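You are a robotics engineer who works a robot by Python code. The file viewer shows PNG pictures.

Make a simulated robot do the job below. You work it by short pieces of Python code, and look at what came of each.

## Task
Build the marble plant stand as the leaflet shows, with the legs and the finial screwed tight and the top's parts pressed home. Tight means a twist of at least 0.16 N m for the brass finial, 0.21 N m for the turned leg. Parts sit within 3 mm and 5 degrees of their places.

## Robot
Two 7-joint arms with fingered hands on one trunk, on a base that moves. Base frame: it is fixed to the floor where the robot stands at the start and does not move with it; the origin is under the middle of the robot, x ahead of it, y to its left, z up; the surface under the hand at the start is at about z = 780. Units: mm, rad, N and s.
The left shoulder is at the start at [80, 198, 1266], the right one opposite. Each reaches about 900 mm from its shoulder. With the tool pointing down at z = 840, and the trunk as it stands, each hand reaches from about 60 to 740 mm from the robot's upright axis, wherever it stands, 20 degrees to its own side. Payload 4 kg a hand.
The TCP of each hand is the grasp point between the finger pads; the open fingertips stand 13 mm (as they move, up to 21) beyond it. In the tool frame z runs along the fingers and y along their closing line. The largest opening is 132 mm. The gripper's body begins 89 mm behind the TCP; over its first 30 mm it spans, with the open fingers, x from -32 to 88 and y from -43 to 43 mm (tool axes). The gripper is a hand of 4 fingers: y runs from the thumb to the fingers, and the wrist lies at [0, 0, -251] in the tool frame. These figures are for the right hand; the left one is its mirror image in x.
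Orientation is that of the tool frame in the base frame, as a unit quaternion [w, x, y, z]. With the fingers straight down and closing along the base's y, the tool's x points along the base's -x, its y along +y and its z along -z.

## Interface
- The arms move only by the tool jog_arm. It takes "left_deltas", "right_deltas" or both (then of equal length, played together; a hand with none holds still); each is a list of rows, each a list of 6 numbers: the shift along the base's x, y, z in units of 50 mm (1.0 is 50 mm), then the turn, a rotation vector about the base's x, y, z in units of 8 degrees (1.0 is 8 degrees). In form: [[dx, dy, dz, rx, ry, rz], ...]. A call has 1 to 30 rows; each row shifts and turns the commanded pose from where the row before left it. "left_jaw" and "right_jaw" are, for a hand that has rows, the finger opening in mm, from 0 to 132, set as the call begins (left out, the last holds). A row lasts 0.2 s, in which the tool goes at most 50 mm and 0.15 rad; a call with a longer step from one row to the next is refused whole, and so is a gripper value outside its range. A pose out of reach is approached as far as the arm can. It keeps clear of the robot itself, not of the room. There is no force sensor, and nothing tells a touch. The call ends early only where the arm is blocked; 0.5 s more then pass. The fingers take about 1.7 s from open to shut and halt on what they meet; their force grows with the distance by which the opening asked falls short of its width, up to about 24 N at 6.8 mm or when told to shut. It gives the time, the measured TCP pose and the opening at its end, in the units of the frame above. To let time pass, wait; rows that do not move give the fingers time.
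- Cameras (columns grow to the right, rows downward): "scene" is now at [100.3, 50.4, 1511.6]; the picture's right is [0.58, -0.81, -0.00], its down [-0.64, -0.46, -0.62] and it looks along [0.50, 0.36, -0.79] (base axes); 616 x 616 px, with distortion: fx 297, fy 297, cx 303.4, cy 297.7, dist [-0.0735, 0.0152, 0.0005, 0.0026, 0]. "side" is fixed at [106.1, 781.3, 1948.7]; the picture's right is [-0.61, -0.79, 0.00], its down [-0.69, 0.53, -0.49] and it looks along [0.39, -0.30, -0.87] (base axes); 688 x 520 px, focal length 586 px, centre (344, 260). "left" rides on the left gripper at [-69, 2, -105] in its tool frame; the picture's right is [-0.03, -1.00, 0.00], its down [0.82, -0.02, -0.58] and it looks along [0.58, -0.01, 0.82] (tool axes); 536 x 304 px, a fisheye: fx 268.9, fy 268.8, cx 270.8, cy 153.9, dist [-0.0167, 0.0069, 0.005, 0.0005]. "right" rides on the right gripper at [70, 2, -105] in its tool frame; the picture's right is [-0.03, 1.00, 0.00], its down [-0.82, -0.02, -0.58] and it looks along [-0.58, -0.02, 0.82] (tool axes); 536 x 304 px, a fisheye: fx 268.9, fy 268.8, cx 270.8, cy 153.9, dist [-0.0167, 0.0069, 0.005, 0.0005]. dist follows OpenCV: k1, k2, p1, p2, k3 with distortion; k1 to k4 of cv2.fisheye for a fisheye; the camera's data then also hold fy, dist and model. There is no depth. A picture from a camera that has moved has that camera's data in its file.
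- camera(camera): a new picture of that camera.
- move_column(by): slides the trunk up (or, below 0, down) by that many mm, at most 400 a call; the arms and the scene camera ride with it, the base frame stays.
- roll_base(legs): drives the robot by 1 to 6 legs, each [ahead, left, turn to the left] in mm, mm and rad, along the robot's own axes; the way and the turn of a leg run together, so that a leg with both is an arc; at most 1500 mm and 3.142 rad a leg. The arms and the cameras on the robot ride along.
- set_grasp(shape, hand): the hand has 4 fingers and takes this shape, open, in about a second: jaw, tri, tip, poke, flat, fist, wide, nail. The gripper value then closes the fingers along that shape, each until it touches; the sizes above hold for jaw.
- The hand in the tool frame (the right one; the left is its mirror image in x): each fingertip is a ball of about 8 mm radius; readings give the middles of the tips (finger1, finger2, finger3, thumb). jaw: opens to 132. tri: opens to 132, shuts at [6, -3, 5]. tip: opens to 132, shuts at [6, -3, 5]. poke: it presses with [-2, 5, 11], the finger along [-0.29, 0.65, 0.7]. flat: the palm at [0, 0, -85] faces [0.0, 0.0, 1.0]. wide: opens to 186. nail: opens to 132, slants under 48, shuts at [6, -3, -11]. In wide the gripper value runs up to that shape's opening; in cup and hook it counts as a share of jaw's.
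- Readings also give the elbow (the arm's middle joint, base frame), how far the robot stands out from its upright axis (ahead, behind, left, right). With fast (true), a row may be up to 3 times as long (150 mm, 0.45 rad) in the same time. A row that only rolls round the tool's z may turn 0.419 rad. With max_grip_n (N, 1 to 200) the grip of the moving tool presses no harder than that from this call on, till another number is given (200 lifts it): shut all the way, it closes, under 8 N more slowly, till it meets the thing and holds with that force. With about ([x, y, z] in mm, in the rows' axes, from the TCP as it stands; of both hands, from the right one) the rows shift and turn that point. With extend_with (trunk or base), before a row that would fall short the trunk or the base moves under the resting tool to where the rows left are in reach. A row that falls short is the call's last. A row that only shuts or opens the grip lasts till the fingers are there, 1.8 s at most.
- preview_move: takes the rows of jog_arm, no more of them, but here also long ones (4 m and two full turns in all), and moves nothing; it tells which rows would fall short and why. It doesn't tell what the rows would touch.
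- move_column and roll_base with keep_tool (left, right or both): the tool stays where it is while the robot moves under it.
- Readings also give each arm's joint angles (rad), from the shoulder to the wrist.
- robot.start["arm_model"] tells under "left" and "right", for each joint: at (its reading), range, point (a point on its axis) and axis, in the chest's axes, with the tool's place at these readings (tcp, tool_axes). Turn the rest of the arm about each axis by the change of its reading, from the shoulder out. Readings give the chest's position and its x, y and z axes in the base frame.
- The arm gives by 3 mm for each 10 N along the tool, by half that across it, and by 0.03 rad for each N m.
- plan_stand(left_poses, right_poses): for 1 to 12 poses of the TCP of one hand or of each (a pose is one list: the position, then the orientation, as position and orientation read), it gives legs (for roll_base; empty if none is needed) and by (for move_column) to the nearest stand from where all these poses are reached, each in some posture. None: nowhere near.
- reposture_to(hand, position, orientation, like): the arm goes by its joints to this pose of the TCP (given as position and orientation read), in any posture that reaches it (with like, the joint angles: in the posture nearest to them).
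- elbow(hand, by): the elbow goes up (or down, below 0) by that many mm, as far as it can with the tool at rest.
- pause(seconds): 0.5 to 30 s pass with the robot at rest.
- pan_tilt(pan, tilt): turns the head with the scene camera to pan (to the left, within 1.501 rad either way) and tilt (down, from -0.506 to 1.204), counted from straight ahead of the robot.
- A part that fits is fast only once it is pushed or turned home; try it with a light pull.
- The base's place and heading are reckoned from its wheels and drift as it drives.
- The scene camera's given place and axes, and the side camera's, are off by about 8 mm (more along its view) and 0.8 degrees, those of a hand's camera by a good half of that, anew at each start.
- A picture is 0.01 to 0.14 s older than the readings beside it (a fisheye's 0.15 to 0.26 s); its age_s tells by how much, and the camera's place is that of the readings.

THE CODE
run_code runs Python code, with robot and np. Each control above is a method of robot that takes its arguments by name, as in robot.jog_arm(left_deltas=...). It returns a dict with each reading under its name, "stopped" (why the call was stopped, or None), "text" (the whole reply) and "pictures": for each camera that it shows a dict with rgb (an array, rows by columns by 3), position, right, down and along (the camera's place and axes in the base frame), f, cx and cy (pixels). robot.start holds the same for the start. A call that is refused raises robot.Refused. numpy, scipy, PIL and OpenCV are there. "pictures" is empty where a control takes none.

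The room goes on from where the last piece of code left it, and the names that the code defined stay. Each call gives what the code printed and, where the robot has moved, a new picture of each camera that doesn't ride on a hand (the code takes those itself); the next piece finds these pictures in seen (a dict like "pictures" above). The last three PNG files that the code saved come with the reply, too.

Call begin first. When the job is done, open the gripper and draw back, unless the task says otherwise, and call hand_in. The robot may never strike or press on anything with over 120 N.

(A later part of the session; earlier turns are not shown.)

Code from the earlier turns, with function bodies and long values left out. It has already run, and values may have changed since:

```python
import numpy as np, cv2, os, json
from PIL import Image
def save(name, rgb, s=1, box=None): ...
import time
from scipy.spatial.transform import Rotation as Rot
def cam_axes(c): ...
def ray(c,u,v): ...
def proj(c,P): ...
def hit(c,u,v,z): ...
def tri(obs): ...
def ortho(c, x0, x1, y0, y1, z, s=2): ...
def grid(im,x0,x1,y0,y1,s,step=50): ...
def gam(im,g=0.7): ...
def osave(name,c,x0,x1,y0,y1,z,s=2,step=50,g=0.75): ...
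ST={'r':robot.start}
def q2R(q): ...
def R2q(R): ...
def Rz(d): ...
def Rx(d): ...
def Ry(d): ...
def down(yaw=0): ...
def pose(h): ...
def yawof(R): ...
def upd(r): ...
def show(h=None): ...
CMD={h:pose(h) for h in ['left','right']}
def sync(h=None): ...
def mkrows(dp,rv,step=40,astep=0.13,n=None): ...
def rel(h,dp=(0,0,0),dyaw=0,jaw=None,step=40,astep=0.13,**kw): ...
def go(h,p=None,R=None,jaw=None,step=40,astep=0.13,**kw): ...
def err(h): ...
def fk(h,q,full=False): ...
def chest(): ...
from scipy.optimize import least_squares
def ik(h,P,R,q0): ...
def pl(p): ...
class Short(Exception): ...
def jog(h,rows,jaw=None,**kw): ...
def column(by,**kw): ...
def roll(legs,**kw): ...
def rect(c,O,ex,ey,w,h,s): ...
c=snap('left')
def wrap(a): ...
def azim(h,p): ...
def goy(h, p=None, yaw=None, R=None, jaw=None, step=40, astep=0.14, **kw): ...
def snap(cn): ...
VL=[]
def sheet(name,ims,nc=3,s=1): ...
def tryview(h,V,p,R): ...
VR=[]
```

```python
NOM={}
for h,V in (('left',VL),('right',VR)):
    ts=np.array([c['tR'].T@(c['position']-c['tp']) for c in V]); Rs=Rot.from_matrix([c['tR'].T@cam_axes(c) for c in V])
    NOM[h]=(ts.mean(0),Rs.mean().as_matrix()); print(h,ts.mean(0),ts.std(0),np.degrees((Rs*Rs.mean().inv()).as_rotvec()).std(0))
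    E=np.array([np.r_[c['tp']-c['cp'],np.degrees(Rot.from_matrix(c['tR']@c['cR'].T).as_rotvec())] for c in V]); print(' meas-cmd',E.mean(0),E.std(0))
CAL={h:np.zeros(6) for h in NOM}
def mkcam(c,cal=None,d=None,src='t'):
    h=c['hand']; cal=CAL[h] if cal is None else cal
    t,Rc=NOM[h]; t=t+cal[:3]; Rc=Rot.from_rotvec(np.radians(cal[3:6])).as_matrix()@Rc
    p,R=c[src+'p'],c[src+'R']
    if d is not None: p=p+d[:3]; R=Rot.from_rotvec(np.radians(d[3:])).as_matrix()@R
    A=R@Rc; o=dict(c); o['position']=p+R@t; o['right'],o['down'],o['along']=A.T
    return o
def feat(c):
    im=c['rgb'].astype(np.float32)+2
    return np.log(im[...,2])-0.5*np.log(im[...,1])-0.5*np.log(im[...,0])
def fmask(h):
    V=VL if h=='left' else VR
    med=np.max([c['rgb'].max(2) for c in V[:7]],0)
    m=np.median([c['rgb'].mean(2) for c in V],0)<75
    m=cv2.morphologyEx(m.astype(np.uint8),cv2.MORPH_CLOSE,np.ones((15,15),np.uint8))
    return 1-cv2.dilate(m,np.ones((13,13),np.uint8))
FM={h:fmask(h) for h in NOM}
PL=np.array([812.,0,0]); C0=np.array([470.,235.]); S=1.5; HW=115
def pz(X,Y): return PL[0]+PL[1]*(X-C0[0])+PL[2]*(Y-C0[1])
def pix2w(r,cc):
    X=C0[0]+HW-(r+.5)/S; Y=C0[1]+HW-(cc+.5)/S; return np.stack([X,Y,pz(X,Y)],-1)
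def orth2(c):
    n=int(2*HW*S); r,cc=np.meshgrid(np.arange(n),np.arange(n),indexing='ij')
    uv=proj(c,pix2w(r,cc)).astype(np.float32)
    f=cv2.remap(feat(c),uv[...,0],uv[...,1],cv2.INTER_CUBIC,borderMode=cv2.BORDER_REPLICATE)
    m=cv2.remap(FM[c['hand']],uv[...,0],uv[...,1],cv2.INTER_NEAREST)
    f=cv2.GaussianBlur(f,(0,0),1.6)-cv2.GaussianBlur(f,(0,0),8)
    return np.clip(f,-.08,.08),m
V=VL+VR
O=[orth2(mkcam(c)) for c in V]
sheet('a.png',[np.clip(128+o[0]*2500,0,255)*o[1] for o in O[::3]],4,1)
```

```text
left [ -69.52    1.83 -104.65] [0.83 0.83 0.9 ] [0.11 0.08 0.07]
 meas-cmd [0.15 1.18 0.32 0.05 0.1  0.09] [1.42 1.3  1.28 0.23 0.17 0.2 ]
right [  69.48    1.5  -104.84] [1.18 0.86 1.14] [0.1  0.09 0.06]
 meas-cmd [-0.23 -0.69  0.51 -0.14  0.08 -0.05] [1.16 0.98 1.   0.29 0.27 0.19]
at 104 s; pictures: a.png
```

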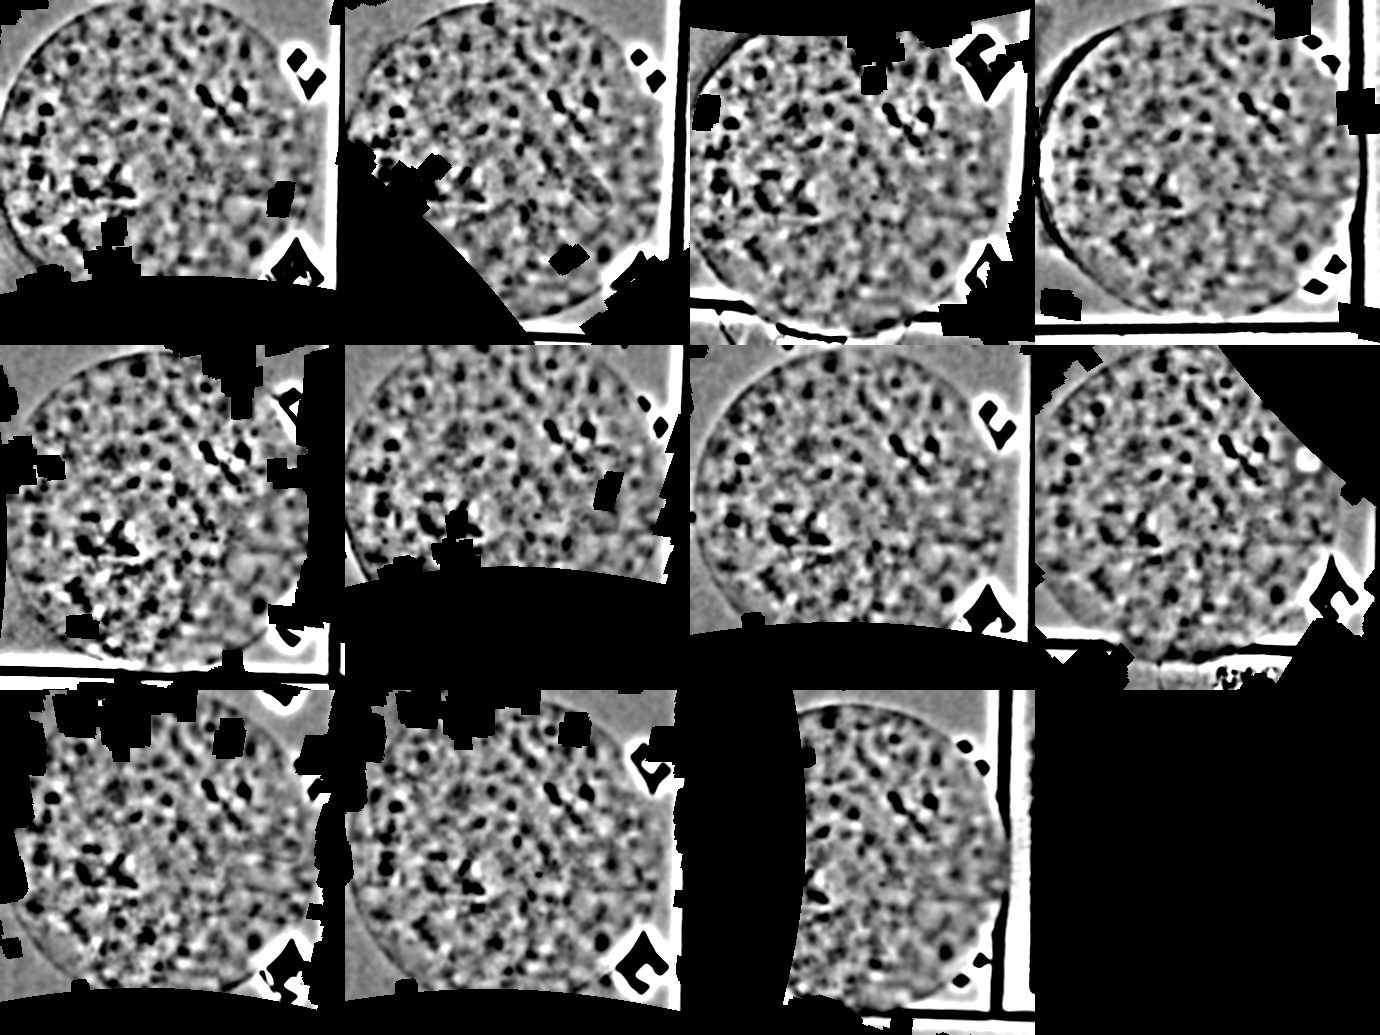

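```python
for c in V:
    t,Rc=NOM[c['hand']]; c['kR']=cam_axes(c)@Rc.T; c['kp']=c['position']-c['kR']@t
    U,_,Vt=np.linalg.svd(c['kR']); c['kR']=U@Vt
for h in NOM:
    Vh=VL if h=='left' else VR
    m=(np.percentile([c['rgb'].mean(2) for c in Vh],60,axis=0)<80).astype(np.uint8)
    m=cv2.morphologyEx(m,cv2.MORPH_OPEN,np.ones((7,7),np.uint8)); m[:85]=0
    m=cv2.morphologyEx(m,cv2.MORPH_CLOSE,np.ones((21,21),np.uint8))
    FM[h]=1-cv2.dilate(m,np.ones((11,11),np.uint8))
C0=np.array([474.,241.])
D=np.zeros((len(V),6))
def matchall(ref,O,sr,ph=22):
    obs=[]; G=[]
    n=ref.shape[0]
    for r in range(30,n-30,26):
        for cc in range(30,n-30,26):
            if np.hypot(r-n/2,cc-n/2)/S<76: G.append((r,cc))
    for i,(f,m) in enumerate(O):
        fp=np.pad(f,sr); cam=mkcam(V[i],d=D[i],src='k')
        for j,(r,cc) in enumerate(G):
            T=ref[r-ph:r+ph+1,cc-ph:cc+ph+1]
            W=fp[r-ph:r+ph+1+2*sr,cc-ph:cc+ph+1+2*sr]
            s=cv2.matchTemplate(W,T,cv2.TM_CCOEFF_NORMED); a,b=np.unravel_index(s.argmax(),s.shape)
            if s[a,b]<0.7 or a in(0,2*sr) or b in(0,2*sr): continue
            da=0.5*(s[a-1,b]-s[a+1,b])/(s[a-1,b]-2*s[a,b]+s[a+1,b]); db=0.5*(s[a,b-1]-s[a,b+1])/(s[a,b-1]-2*s[a,b]+s[a,b+1])
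            r2,c2=r+a-sr,cc+b-sr
            if m[max(r2-ph,0):r2+ph,max(c2-ph,0):c2+ph].mean()<0.98: continue
            obs.append((i,j,*proj(cam,pix2w(r2+da,c2+db))))
    return np.array(obs),np.array([pix2w(*g) for g in G])
from scipy.sparse import lil_matrix
def BA(obs,G):
    global PL,D
    nv=len(V); ng=len(G); vi=obs[:,0].astype(int); gi=obs[:,1].astype(int)
    x0=np.r_[CAL['left'],CAL['right'],PL[0],PL[1]*100,PL[2]*100,D.ravel(),G[:,:2].ravel()]
    def f(x):
        g=x[15+6*nv:].reshape(-1,2); P=np.c_[g,x[12]+x[13]/100*(g[:,0]-C0[0])+x[14]/100*(g[:,1]-C0[1])]
        d=x[15:15+6*nv].reshape(-1,6); res=np.zeros((len(obs),2))
        for i in range(nv):
            s=vi==i
            if s.any(): res[s]=proj(mkcam(V[i],x[:6] if V[i]['hand']=='left' else x[6:12],d[i],'k'),P[gi[s]])-obs[s,2:]
        res=res/0.4; res=res/np.sqrt(np.sqrt(1+(res/2)**2))
        return np.r_[res.ravel(),(d/[.8,.8,.8,.12,.12,.12]).ravel(),x[:12]/np.tile([4,4,4,.5,.5,.5],2),(g-G[:,:2]).ravel()/50]
    s=least_squares(f,x0,method='lm',max_nfev=6*len(x0))
    x=s.x; CAL['left']=x[:6]; CAL['right']=x[6:12]; PL=np.array([x[12],x[13]/100,x[14]/100]); D=x[15:15+6*nv].reshape(-1,6)
    sd=np.sqrt(np.diag(np.linalg.inv(s.jac.T@s.jac)))
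    print('n',len(obs),'rms px',0.4*np.sqrt(np.mean(s.fun[:2*len(obs)]**2)),'\n',CAL,PL*[1,100,100],'\n sd',sd[:15])
t0=time.time()
O=[orth2(mkcam(c,d=D[i],src='k')) for i,c in enumerate(V)]
obs,G=matchall(O[9][0],O,24); print(len(G),np.bincount(obs[:,0].astype(int)))
BA(obs,G); print(time.time()-t0)
```

```text
60 [60 47 31 52 54 57 60 60 60 60 60 46 60 60 60 46 60 11 60 57 60 58 60 60 60 60 46 60 55 60 38 59 60]
n 1797 rms px 0.2638569273793745 
 {'left': array([-0.16, -1.28,  1.36,  0.06, -0.03, -0.16]), 'right': array([-0.22,  5.16, -2.55,  0.22, -0.43, -0.35])} [824.65   0.5   -0.31] 
 sd [0.45 0.41 0.97 0.06 0.06 0.17 0.45 0.42 0.98 0.07 0.06 0.17 1.   0.09 0.09]
54.94039273262024
at 104 s; pictures: none, as the robot has not moved
```

```python
O=[orth2(mkcam(c,d=D[i],src='k')) for i,c in enumerate(V)]
ref=(sum(o[0]*o[1] for o in O)/np.maximum(sum(o[1].astype(float) for o in O),1)).astype(np.float32)
obs,G=matchall(ref,O,6); BA(obs,G)
for src in 'ktc':
    E=[]
    for i,c in enumerate(V):
        p=c['kp']+D[i,:3]; R=Rot.from_rotvec(np.radians(D[i,3:])).as_matrix()@c['kR']
        E.append(np.r_[c[src+'p']-p,np.degrees(Rot.from_matrix(c[src+'R']@R.T).as_rotvec())])
    E=np.array(E); print(src,'L',E[:18].mean(0),E[:18].std(0),'R',E[18:].mean(0),E[18:].std(0))
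for i,c in enumerate(V): print(i,D[i],c['tp']-c['kp'],c['cp']-c['kp'])
ims=[ortho(mkcam(c,d=D[i],src='k'),350,600,115,365,PL[0],3) for i,c in enumerate(V)]
Image.fromarray(grid(np.median(ims,0).astype(np.uint8),350,600,115,365,3,25)).save('a.png')
```

```text
n 1829 rms px 0.24061501803611482 
 {'left': array([-0.02, -1.44,  1.45,  0.02, -0.07, -0.15]), 'right': array([-0.29,  5.07, -2.47,  0.2 , -0.41, -0.38])} [824.55   0.47  -0.29] 
 sd [0.44 0.39 0.96 0.06 0.06 0.17 0.45 0.41 0.98 0.06 0.06 0.17 0.99 0.08 0.08]
k L [ 0.33 -0.11  0.03 -0.03 -0.    0.  ] [0.69 0.67 1.24 0.17 0.17 1.01] R [-0.4   0.14 -0.03  0.04  0.01  0.  ] [0.96 0.92 1.06 0.1  0.09 0.85]
t L [ 0.01 -0.25  0.05 -0.02 -0.01  0.  ] [1.18 1.01 1.3  0.18 0.17 1.01] R [ 0.01 -0.28 -0.07  0.05 -0.01  0.  ] [0.69 0.77 0.72 0.1  0.16 0.85]
c L [-0.14 -1.43 -0.26 -0.06 -0.12 -0.09] [1.85 1.24 0.89 0.28 0.27 0.91] R [ 0.24  0.41 -0.58  0.19 -0.09  0.06] [0.93 1.   1.   0.31 0.27 0.79]
0 [-0.33  0.09  0.34  0.05 -0.05  0.08] [-0.97 -0.78  0.67] [-2.77 -0.08  0.47]
1 [ 0.73  0.72  1.21 -0.02 -0.09  0.13] [-0.35 -0.75  1.07] [-0.55 -1.85 -0.23]
2 [-0.49 -0.27 -0.52 -0.01  0.2  -1.16] [ 0.11  0.36 -0.  ] [-0.69 -2.24 -1.2 ]
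3 [-0.67  1.69 -0.15 -0.07  0.09  0.8 ] [-0.77  0.65 -0.38] [-0.67  0.25 -0.98]
4 [ 0.76 -0.06  1.67 -0.08 -0.01  0.43] [-0.51  0.48  1.09] [ 0.29 -1.02  1.59]
5 [-0.78 -1.01  0.44  0.23  0.3   2.23] [ 0.54 -0.32 -0.05] [-0.16 -1.42 -0.55]
6 [-1.27 -0.24 -1.67  0.19 -0.    1.47] [-0.53 -0.78 -0.24] [-1.23 -2.08 -1.14]
7 [-0.67  0.49  0.68  0.06  0.01  0.05] [ 0.55 -0.79  0.01] [ 0.45 -1.19 -0.99]
8 [ 0.69 -0.47 -0.88 -0.17 -0.23 -0.38] [-0.11  0.38 -0.29] [-3.81 -2.82 -0.79]
9 [-0.26 -0.39  1.73 -0.16 -0.27 -1.25] [-0.34 -0.74  1.85] [-0.04 -2.14  1.15]
10 [-1.04  1.54 -2.87  0.07  0.1  -0.2 ] [-0.12  0.28  0.46] [-1.72  0.78 -3.04]
11 [-1.54  0.25 -1.76  0.39  0.16  0.29] [-0.49 -0.78  0.31] [-1.89 -1.38  0.21]
12 [-0.39 -0.36 -0.8  -0.03  0.04 -0.01] [-1.2  -1.32 -0.12] [-0.9  -1.52 -0.72]
13 [ 0.53 -0.38 -0.38  0.42  0.06 -2.61] [-1.84  1.91 -0.75] [ 0.06 -0.29 -1.45]
14 [-1.11 -0.2   1.44 -0.07 -0.13  0.06] [ 0.88 -0.81 -0.45] [2.78 0.29 2.05]
15 [-0.21  0.57  1.23 -0.09  0.22  0.26] [ 1.3  -0.67  0.16] [ 3.3  -4.77  0.06]
16 [ 0.46 -0.02  0.18 -0.08 -0.37  0.31] [-0.98  0.37 -2.23] [-1.28 -1.23 -0.23]
17 [-0.41  0.09 -0.38 -0.03  0.02 -0.5 ] [-1.02  0.95 -0.61] [ 0.28 -0.95  0.59]
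18 [ 0.06  0.63  0.73  0.05 -0.04 -0.06] [1.52 0.06 0.42] [-0.08  2.46  0.32]
19 [-0.12  0.44  0.74  0.05 -0.04 -0.06] [-0.47 -1.49 -0.22] [-1.37 -0.39 -0.22]
20 [ 1.98  0.24 -0.89 -0.01  0.12 -1.81] [ 0.76 -0.31 -0.45] [ 1.66 -0.11 -0.75]
21 [ 0.83 -0.53 -0.1  -0.09 -0.06 -0.18] [ 0.9  -1.16 -0.31] [ 0.5  -0.16 -0.11]
22 [-1.35 -0.66 -1.11 -0.18  0.02 -0.91] [-0.56 -0.08 -0.85] [ 0.34  0.12 -0.15]
23 [ 0.8  -2.38 -0.24 -0.08 -0.03 -0.09] [ 1.22 -2.04  0.49] [ 0.82 -0.34 -0.31]
24 [ 0.4  -0.88  1.   -0.28 -0.07  1.65] [ 0.61 -0.07  0.79] [1.51 0.13 0.59]
25 [ 0.38  0.83 -2.44  0.09  0.   -0.07] [ 0.9   0.43 -1.02] [ 0.4  -0.57 -3.22]
26 [ 1.68 -0.01  1.13 -0.1  -0.05 -0.03] [0.36 0.46 0.83] [ 3.66 -0.74  2.53]
27 [-0.17 -0.87 -0.48 -0.04  0.   -0.06] [ 0.14 -0.87 -0.56] [ 1.34 -0.27 -1.16]
28 [-0.93  1.13  1.31 -0.    0.03  0.22] [-1.14  1.43  2.15] [-0.04  2.23  0.65]
29 [ 1.01 -1.11 -0.57 -0.03  0.27  1.92] [ 1.24 -1.16 -1.78] [ 0.24 -0.26 -1.78]
30 [-0.42  0.81  1.33  0.12 -0.13 -0.2 ] [-0.58  0.92  0.63] [-0.28  1.32 -0.37]
31 [ 1.98 -0.39  0.9  -0.1  -0.09 -0.13] [ 1.76 -1.55  1.13] [ 1.36  0.85 -0.57]
32 [-0.12  0.69 -0.84  0.01 -0.06 -0.22] [-0.55 -0.81 -1.85] [-0.45 -0.21 -3.65]
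at 104 s; pictures: a.png
```

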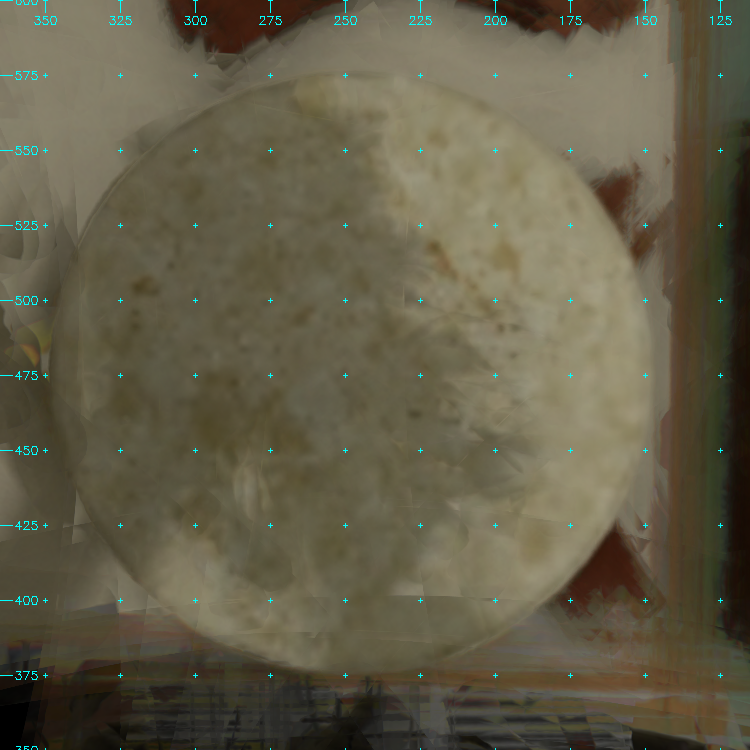

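```python
def wait(s=0.6): return upd(robot.pause(seconds=s))
def snap(cn,w=0.6):
    if w: wait(w)
    c=robot.camera(camera=cn)['pictures'][cn]
    if cn in('left','right'):
        c['tp'],c['tR']=pose(cn); c['cp'],c['cR']=CMD[cn]; c['tips']=np.array(ST['r'][cn+'_fingertips']); c['hand']=cn
        c['q']=np.array(ST['r'][cn+'_joint angles']); c['chest']=chest()
        t,Rc=NOM[cn]; U,_,Vt=np.linalg.svd(cam_axes(c)@Rc.T); c['kR']=U@Vt; c['kp']=c['position']-c['kR']@t
    return c
oldL,oldR=VL,VR; VL=[];VR=[]
goy('right',[470,-100,1010],0)
goy('left',[480,300,1000],180)
for c in oldL: tryview('left',VL,c['cp'],c['cR'])
goy('left',[480,300,1000],180); goy('left',[520,600,1000],180)
goy('right',[470,200,1000],0)
for c in oldR: tryview('right',VR,c['cp'],c['cR'])
goy('right',[480,100,1000],0)
V=VL+VR; D=np.zeros((len(V),6)); C0=np.array([476.,248.])
O=[orth2(mkcam(c,d=D[i],src='k')) for i,c in enumerate(V)]
obs,G=matchall(O[9][0],O,12); BA(obs,G)
for src in 'ktc':
    E=[]
    for i,c in enumerate(V):
        p=c['kp']+D[i,:3]; R=Rot.from_rotvec(np.radians(D[i,3:])).as_matrix()@c['kR']
        E.append(np.r_[c[src+'p']-p,np.degrees(Rot.from_matrix(c[src+'R']@R.T).as_rotvec())])
    E=np.array(E); print(src,'L',E[:18].mean(0),E[:18].std(0),'R',E[18:].mean(0),E[18:].std(0))
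```

```text
n 1832 rms px 0.13112470267212864 
 {'left': array([ 0.7 , -1.46,  7.29, -0.12,  0.07, -0.22]), 'right': array([-1.28,  4.37,  2.9 ,  0.19, -0.33, -0.32])} [821.24  -0.06   0.01] 
 sd [0.43 0.38 0.95 0.05 0.05 0.17 0.44 0.4  0.97 0.06 0.06 0.17 1.   0.08 0.08]
k L [ 0.26  0.02  0.    0.    0.   -0.  ] [0.58 0.64 0.54 0.03 0.03 0.04] R [-0.32 -0.03 -0.01  0.    0.   -0.  ] [0.44 0.68 0.56 0.03 0.03 0.04]
t L [ 0.02  0.06  0.04 -0.03  0.01 -0.05] [0.61 0.52 0.56 0.08 0.06 0.06] R [ 0.09  0.29 -0.21  0.   -0.   -0.05] [0.77 0.86 0.59 0.1  0.06 0.08]
c L [ 0.12 -0.44 -0.68 -0.02 -0.13 -0.19] [1.01 0.87 0.96 0.2  0.16 0.1 ] R [-0.07  1.89 -1.14  0.19 -0.07 -0.04] [1.19 0.54 1.3  0.24 0.25 0.12]
at 192 s; pictures: scene, side
```

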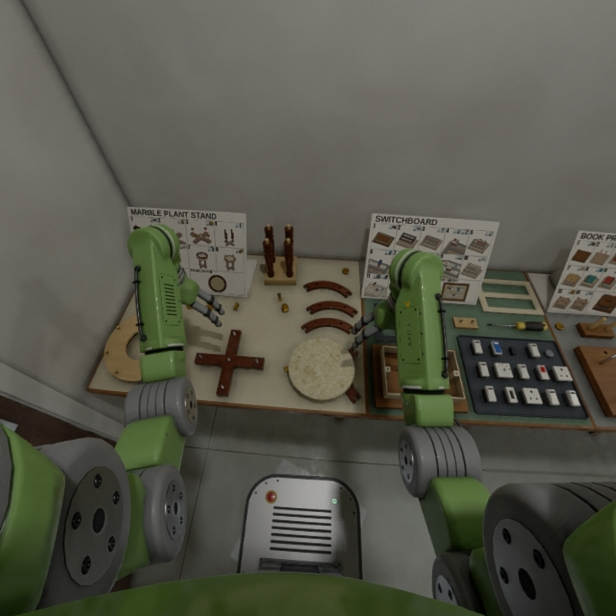

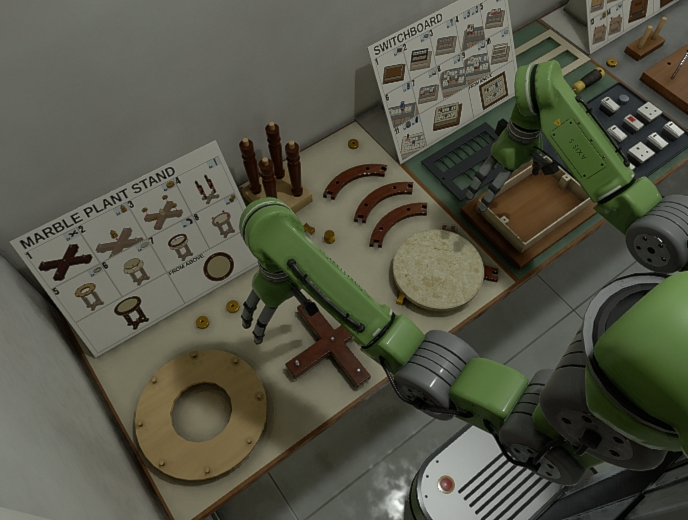

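```python
for c in V:
    c['kp0']=c['kp']; c['kp']=(c['kp']+c['tp'])/2
def BA(obs,G):
    global PL,D
    nv=len(V); vi=obs[:,0].astype(int); gi=obs[:,1].astype(int)
    x0=np.r_[CAL['left'],CAL['right'],PL[0],PL[1]*100,PL[2]*100,D.ravel(),G[:,:2].ravel()]
    def f(x):
        g=x[15+6*nv:].reshape(-1,2); P=np.c_[g,x[12]+x[13]/100*(g[:,0]-C0[0])+x[14]/100*(g[:,1]-C0[1])]
        d=x[15:15+6*nv].reshape(-1,6); res=np.zeros((len(obs),2))
        for i in range(nv):
            s=vi==i
            if s.any(): res[s]=proj(mkcam(V[i],x[:6] if V[i]['hand']=='left' else x[6:12],d[i],'k'),P[gi[s]])-obs[s,2:]
        res=res/0.25; res=res/np.sqrt(np.sqrt(1+(res/2)**2))
        return np.r_[res.ravel(),(d/[.45,.45,.45,.05,.05,.05]).ravel(),x[:12]/np.tile([4,4,5,.5,.5,.5],2),(g-G[:,:2]).ravel()/50]
    s=least_squares(f,x0,method='lm',max_nfev=5*len(x0))
    x=s.x; CAL['left']=x[:6]; CAL['right']=x[6:12]; PL=np.array([x[12],x[13]/100,x[14]/100]); D=x[15:15+6*nv].reshape(-1,6)
    sd=np.sqrt(np.diag(np.linalg.inv(s.jac.T@s.jac)))
    print('n',len(obs),'rms px',0.25*np.sqrt(np.mean(s.fun[:2*len(obs)]**2)),'\n',CAL,PL*[1,100,100],'\n sd',sd[:15], 'D',D.std(0))
D=np.array([np.r_[D[i,:3]+c['kp0']-c['kp'],D[i,3:]] for i,c in enumerate(V)])
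O=[orth2(mkcam(c,d=D[i],src='k')) for i,c in enumerate(V)]
ref=(sum(o[0]*o[1] for o in O)/np.maximum(sum(o[1].astype(float) for o in O),1)).astype(np.float32)
obs,G=matchall(ref,O,5); BA(obs,G)
def circ(C,r,n=48,ax=(0,0,1)):
    ax=np.array(ax,float); ax/=np.linalg.norm(ax); a=np.cross(ax,[1,0,0] if abs(ax[0])<.9 else [0,1,0]); a/=np.linalg.norm(a); b=np.cross(ax,a)
    t=np.linspace(0,2*np.pi,n+1)[:,None]; return np.array(C,float)+r*(np.cos(t)*a+np.sin(t)*b)
def overlay(c,curves,s=3,box=None,g=0.7,flip=False,cols=None):
    H,W=c['rgb'].shape[:2]; box=box or (0,0,W,H)
    im=np.array(Image.fromarray(gam(c['rgb'],g)).crop(box).resize((int((box[2]-box[0])*s),int((box[3]-box[1])*s)),Image.BICUBIC))
    for k,cv in enumerate(curves):
        uv=(proj(c,np.array(cv,float).reshape(-1,3))-box[:2]+0.5)*s-0.5; col=cols[k] if cols else (0,255,255)
        if len(uv)==1: cv2.drawMarker(im,tuple(np.round(uv[0]).astype(int).tolist()),col,cv2.MARKER_CROSS,9,1)
        else: cv2.polylines(im,[np.round(uv*16).astype(np.int32)],False,col,1,cv2.LINE_AA,4)
    return im[::-1,::-1] if flip else im
def tipcurves(c):
    out=[]
    for t in c['tips']:
        P=c['kp']+c['kR']@t; out.append(circ(P,8,ax=P-c['position']))
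    return out
for n,c in (('a.png',VL[8]),('b.png',VR[7])):
    k=mkcam(c,src='k'); save(n,overlay(k,tipcurves(k),3,(40,60,500,230),0.5))
```

```text
n 1824 rms px 0.11352112545064434 
 {'left': array([ 0.74, -1.62,  8.42, -0.13,  0.06, -0.21]), 'right': array([-1.18,  4.74,  3.93,  0.19, -0.34, -0.31])} [819.98  -0.04   0.04] 
 sd [0.25 0.22 0.56 0.03 0.03 0.1  0.25 0.24 0.57 0.04 0.04 0.1  0.58 0.05 0.05] D [0.39 0.47 0.37 0.02 0.01 0.03]
at 192 s; pictures: a.png, b.png
```

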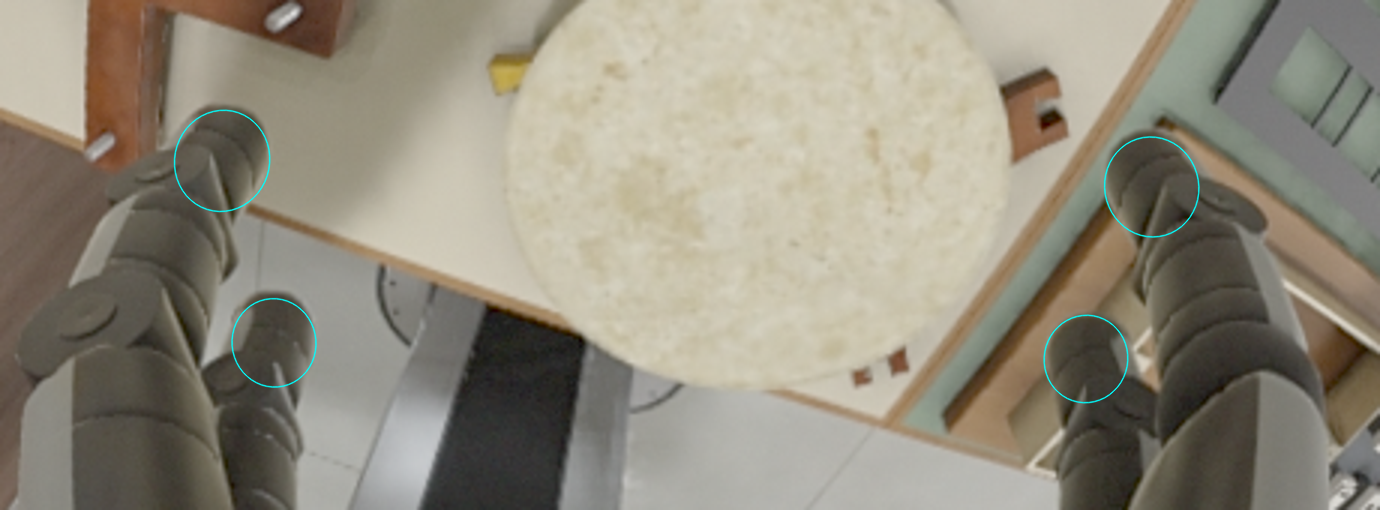

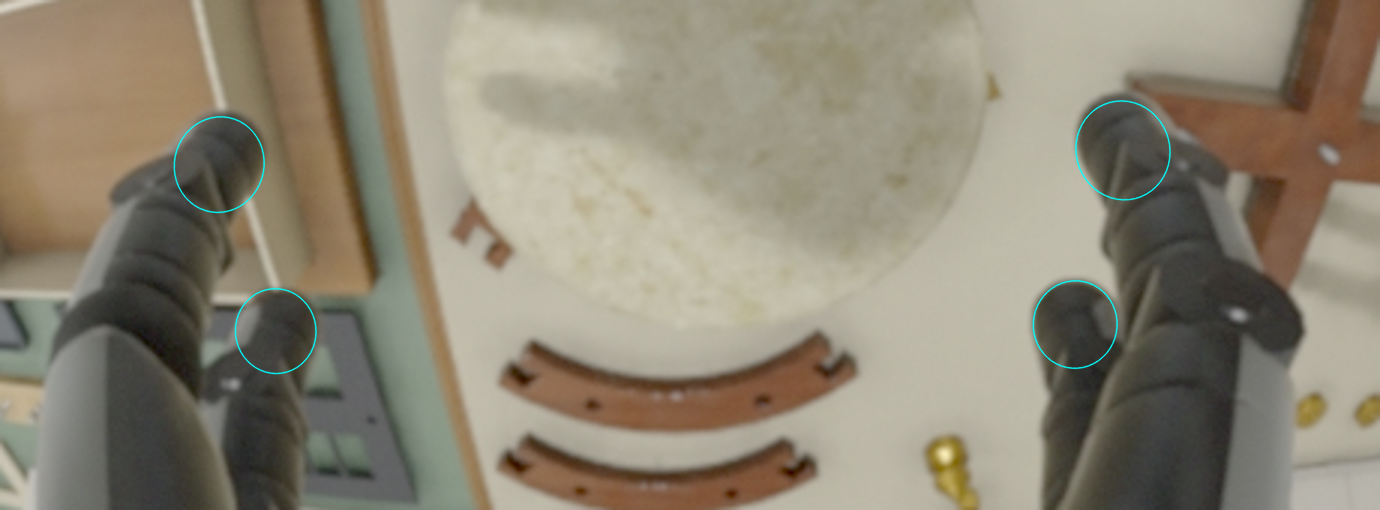

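```python
def look(h,w=0.6):
    c=snap(h,w); c['kp0']=c['kp']; c['kp']=(c['kp']+c['tp'])/2
    return mkcam(c,src='k')
VC=[mkcam(c,d=D[i],src='k') for i,c in enumerate(V)]
import pickle
pickle.dump(dict(CAL=CAL,NOM=NOM),open('cal.pkl','wb'))
goy('right',[470,-80,1000],0)
goy('left',[480,450,940],90)
goy('left',[480,410,880],R=Rx(-40)@down(90)); show('left')
c1=look('left'); save('a.png',overlay(c1,[circ([476,248,820],100),circ([476,248,800],100)],2.5,flip=True))
goy('left',[480,400,845],R=Rx(-48)@down(90)); show('left')
c2=look('left'); save('b.png',overlay(c2,[],2.5,flip=True))
```

```text
NOTE: ['left hand out of reach, approached as far as the arm can: row 4 (row 4: joint 5 at its end (1 is at the shoulder); short by 4.0 mm and 0.035 rad)']
Traceback (most recent call last):
  File "code20", line 10, in <module>
    goy('left',[480,410,880],R=Rx(-40)@down(90)); show('left')
    ~~~^^^^^^^^^^^^^^^^^^^^^^^^^^^^^^^^^^^^^^^^^
  File "code13", line 22, in goy
    return jog(h,rows,jaw,**kw)
  File "code6", line 12, in jog
    sync(h); raise Short(str(r.get('stopped'))+str(odd))
             ^^^^^^^^^^^^^^^^^^^^^^^^^^^^^^^^^^^^^^^^^^^
Short: None['left hand out of reach, approached as far as the arm can: row 4 (row 4: joint 5 at its end (1 is at the shoulder); short by 4.0 mm and 0.035 rad)']
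at 199 s; pictures: scene, side
```

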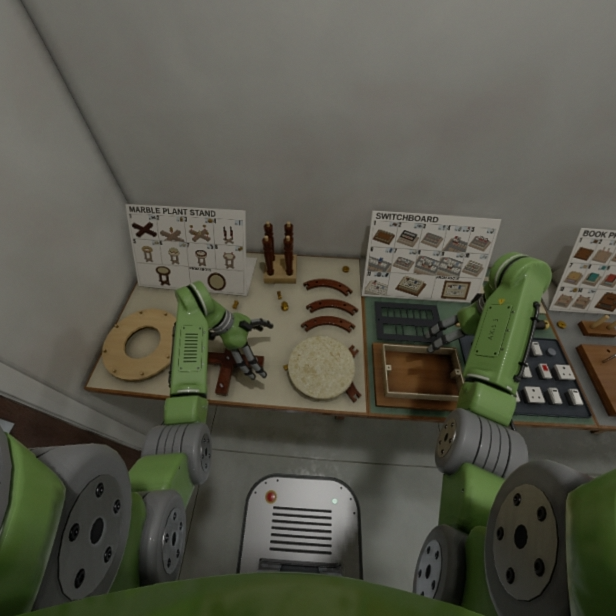

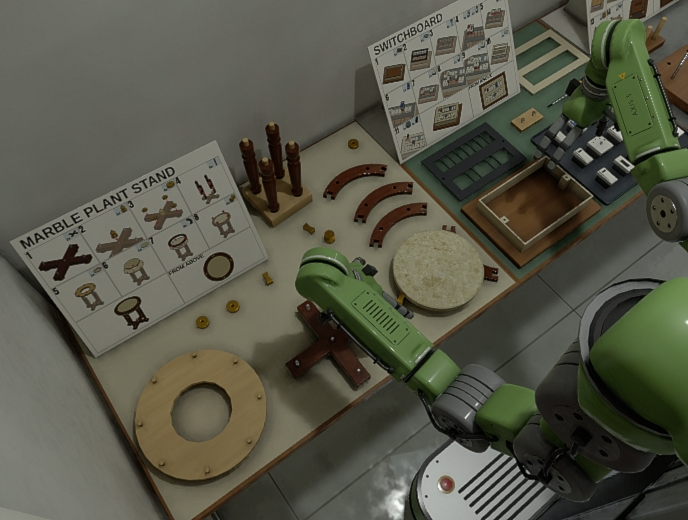

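```python
show('left')
goy('left',[480,420,870],R=Rx(-22)@down(90)); show('left')
c1=look('left'); save('a.png',overlay(c1,[circ([476,248,820],100),circ([476,248,800],100)],2.5,flip=True))
goy('left',[480,470,880],R=Rx(-18)@down(90)); show('left')
c2=look('left'); save('b.png',overlay(c2,[],4,(130,60,410,280),flip=True))
```

```text
left [481.3 419.1 896.3] yaw 90.0 z [-0.007, -0.502, -0.865] w 131.9 jaw q [0.16, -0.09, 0.58, 1.23, 2.87, 2.25, -0.87]
left [477.9 419.1 870. ] yaw 89.9 z [0.001, -0.371, -0.929] w 131.9 jaw q [0.08, -0.1, 0.56, 1.25, 2.78, 2.14, -0.77]
left [478.9 469.6 879.1] yaw 90.1 z [0.004, -0.309, -0.951] w 131.9 jaw q [0.16, -0.11, 0.61, 1.23, 2.68, 2.2, -0.89]
at 201 s; pictures: scene, side, a.png, b.png
```

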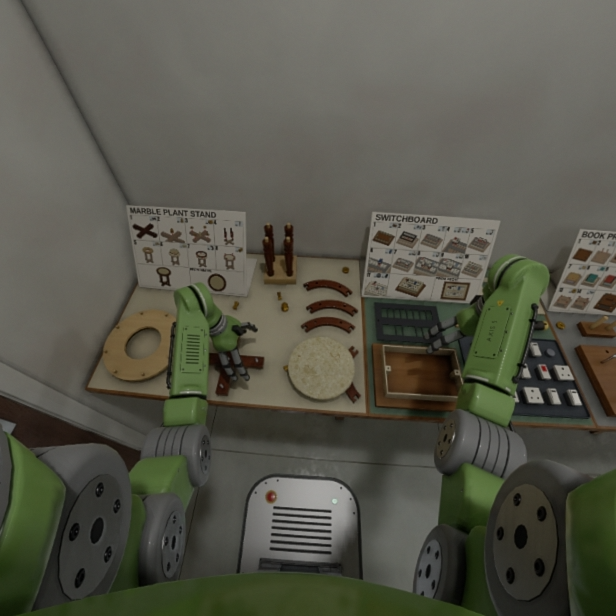

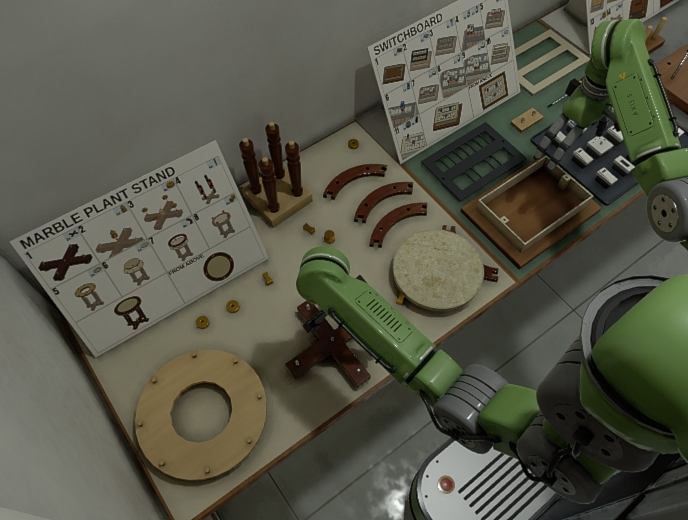

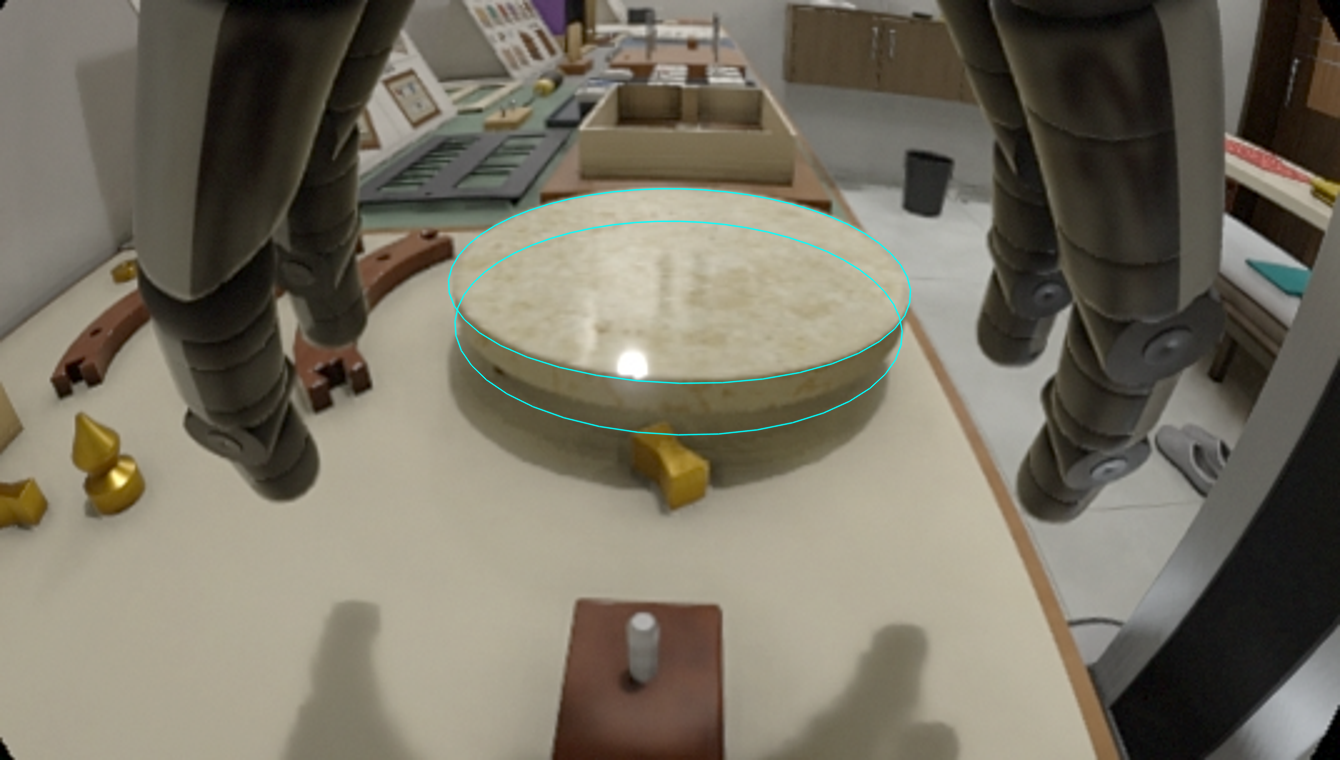

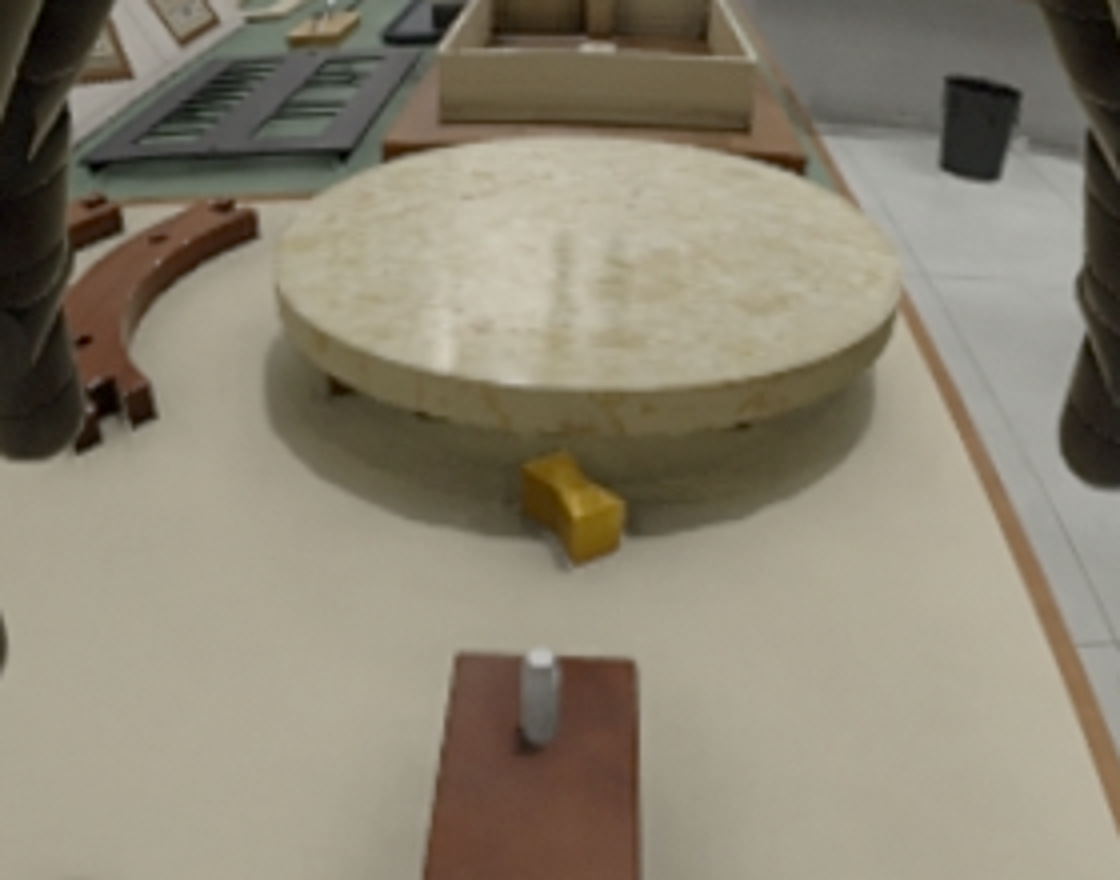

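```python
goy('left',[480,470,950],90); goy('left',[470,450,950],180)
roll([[-220,0,0]]); column(-100); show()
def posecam(h,cp,R):
    return np.array(cp,float)-R@(NOM[h][0]+CAL[h][:3])
def prev(h,p,R):
    p0,R0=CMD[h]; r=robot.preview_move(**{h+'_deltas':mkrows(np.array(p)-p0,Rot.from_matrix(R@R0.T).as_rotvec(),n=6)}); print(r['text'][:500])
R=Ry(-38)@down(180); p=posecam('left',[190,250,806],R); print(p); prev('left',p,R)
```

```text
left [246.8 446.6 849.2] yaw 179.7 z [-0.006, 0.006, -1.0] w 131.9 jaw q [-0.09, -0.09, 0.57, 1.52, 2.01, 2.67, 0.52]
right [249.5 -85.2 903.1] yaw -0.0 z [0.002, -0.004, -1.0] w 132.0 jaw q [0.41, -0.25, 1.27, 0.89, 2.19, 2.46, 0.21]
base [-217.8, 282.2, 0.001] chest [-216.8, 280.1, 1307.3] t 209.4 out [527.0, 275.0, 275.0, 450.0]
[303.45 250.21 772.52]
every row is in reach
left fingertips at the last pose, as now bent (base frame): [[291.0, 177.0, 757.0], [320.0, 177.0, 780.0], [320.0, 325.0, 779.0], [291.0, 325.0, 757.0]]
at 209 s; pictures: scene, side
```

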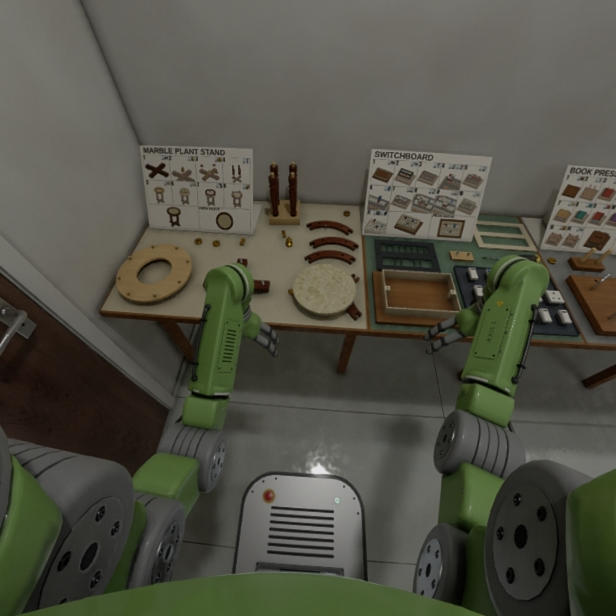

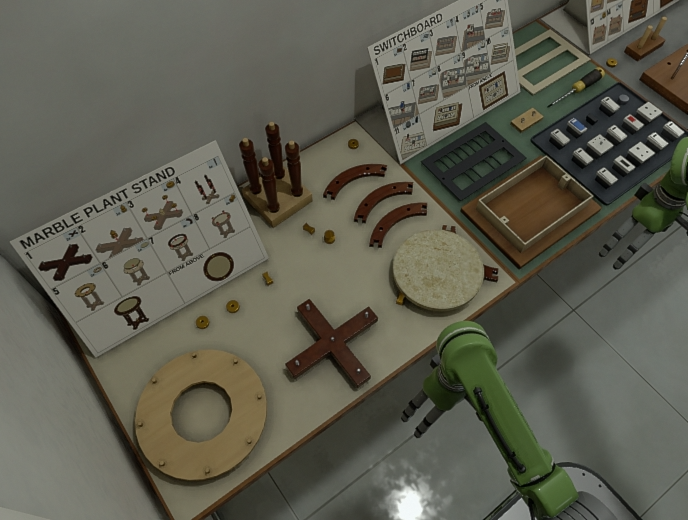

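```python
p=posecam('left',[180,250,806],R)
goy('left',[250,250,850],R=R); goy('left',p,R=R); show('left')
c1=look('left'); save('a.png',overlay(c1,[],6,(170,180,380,290),0.55,flip=True))
p=posecam('left',[180,370,806],R); goy('left',p,R=R)
c2=look('left'); save('b.png',overlay(c2,[],2.5,None,0.55,flip=True))
```

```text
left [292.1 249.1 772.7] yaw 179.8 z [0.617, -0.004, -0.787] w 131.9 jaw q [-0.69, 0.02, 0.05, 1.62, 2.31, 1.39, 1.93]
at 215 s; pictures: scene, side, a.png, b.png
```

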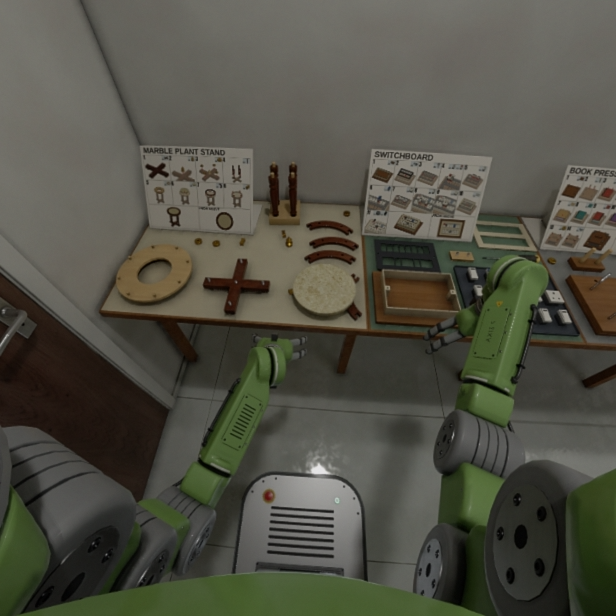

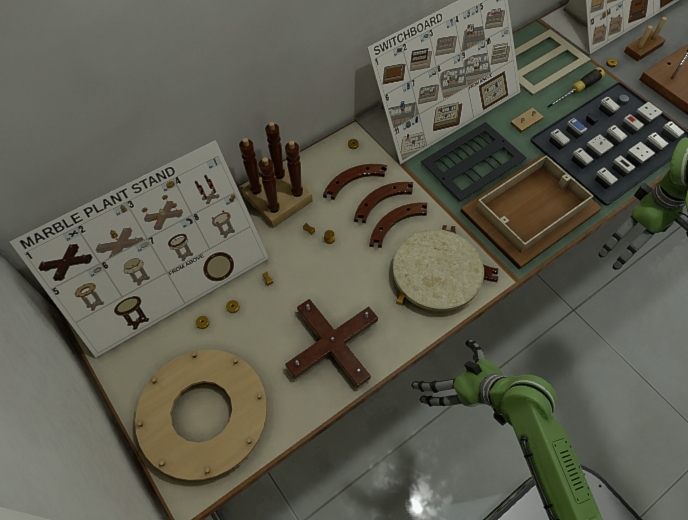

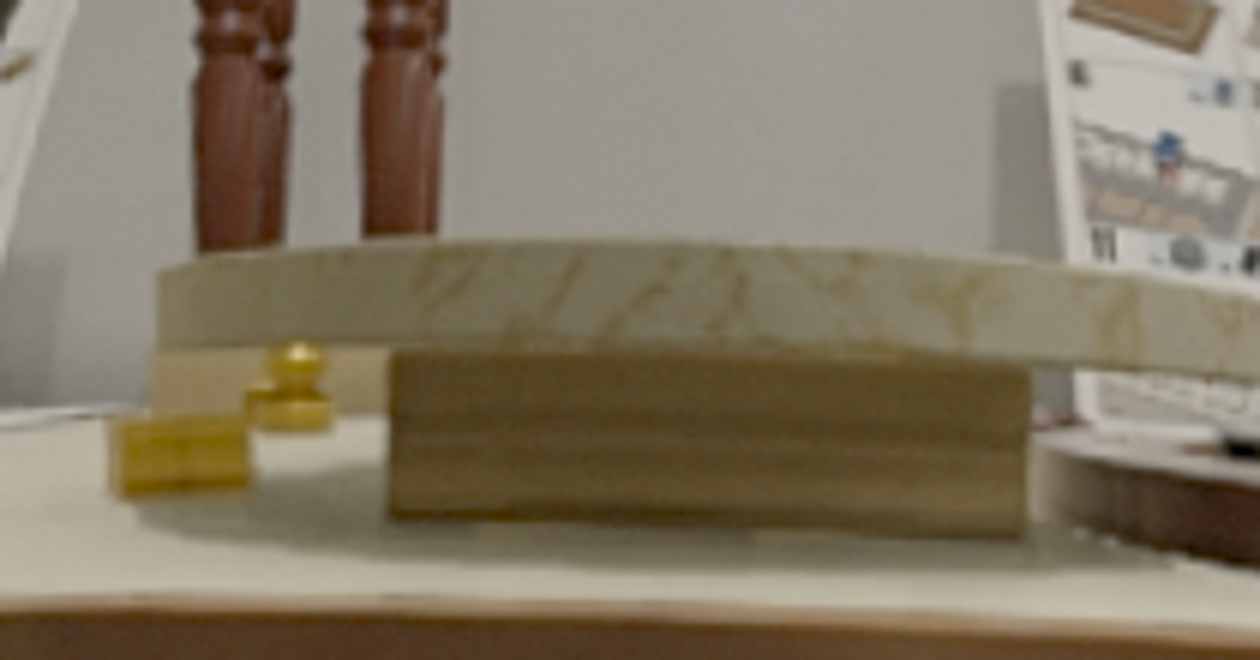

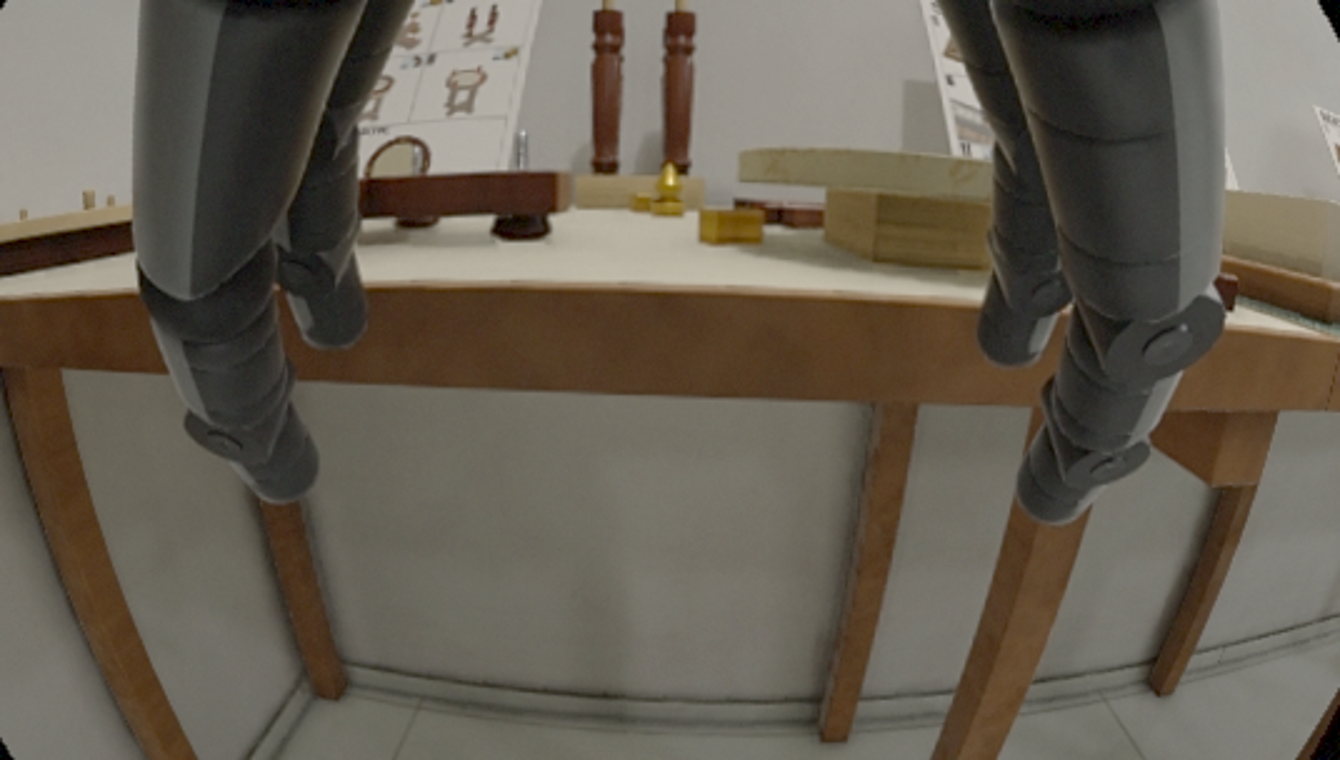

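```python
save('a.png',overlay(c2,[],6,(120,180,330,290),0.55,flip=True))
p=posecam('left',[180,140,800],R); goy('left',p,R=R)
c3=look('left'); save('b.png',overlay(c3,[],6,(170,180,400,290),0.5,flip=True))
p=posecam('left',[180,500,796],R); 
try:
    goy('left',p,R=R)
except Short: pass
c4=look('left'); save('c.png',overlay(c4,[],6,(170,180,400,290),0.5,flip=True)); show('left')
```

```text
left [293.7 500.3 763.2] yaw -179.5 z [0.617, 0.013, -0.787] w 131.9 jaw q [0.07, -0.26, 0.13, 1.8, 2.86, 1.18, 1.17]
at 221 s; pictures: scene, side, a.png, b.png, c.png
```

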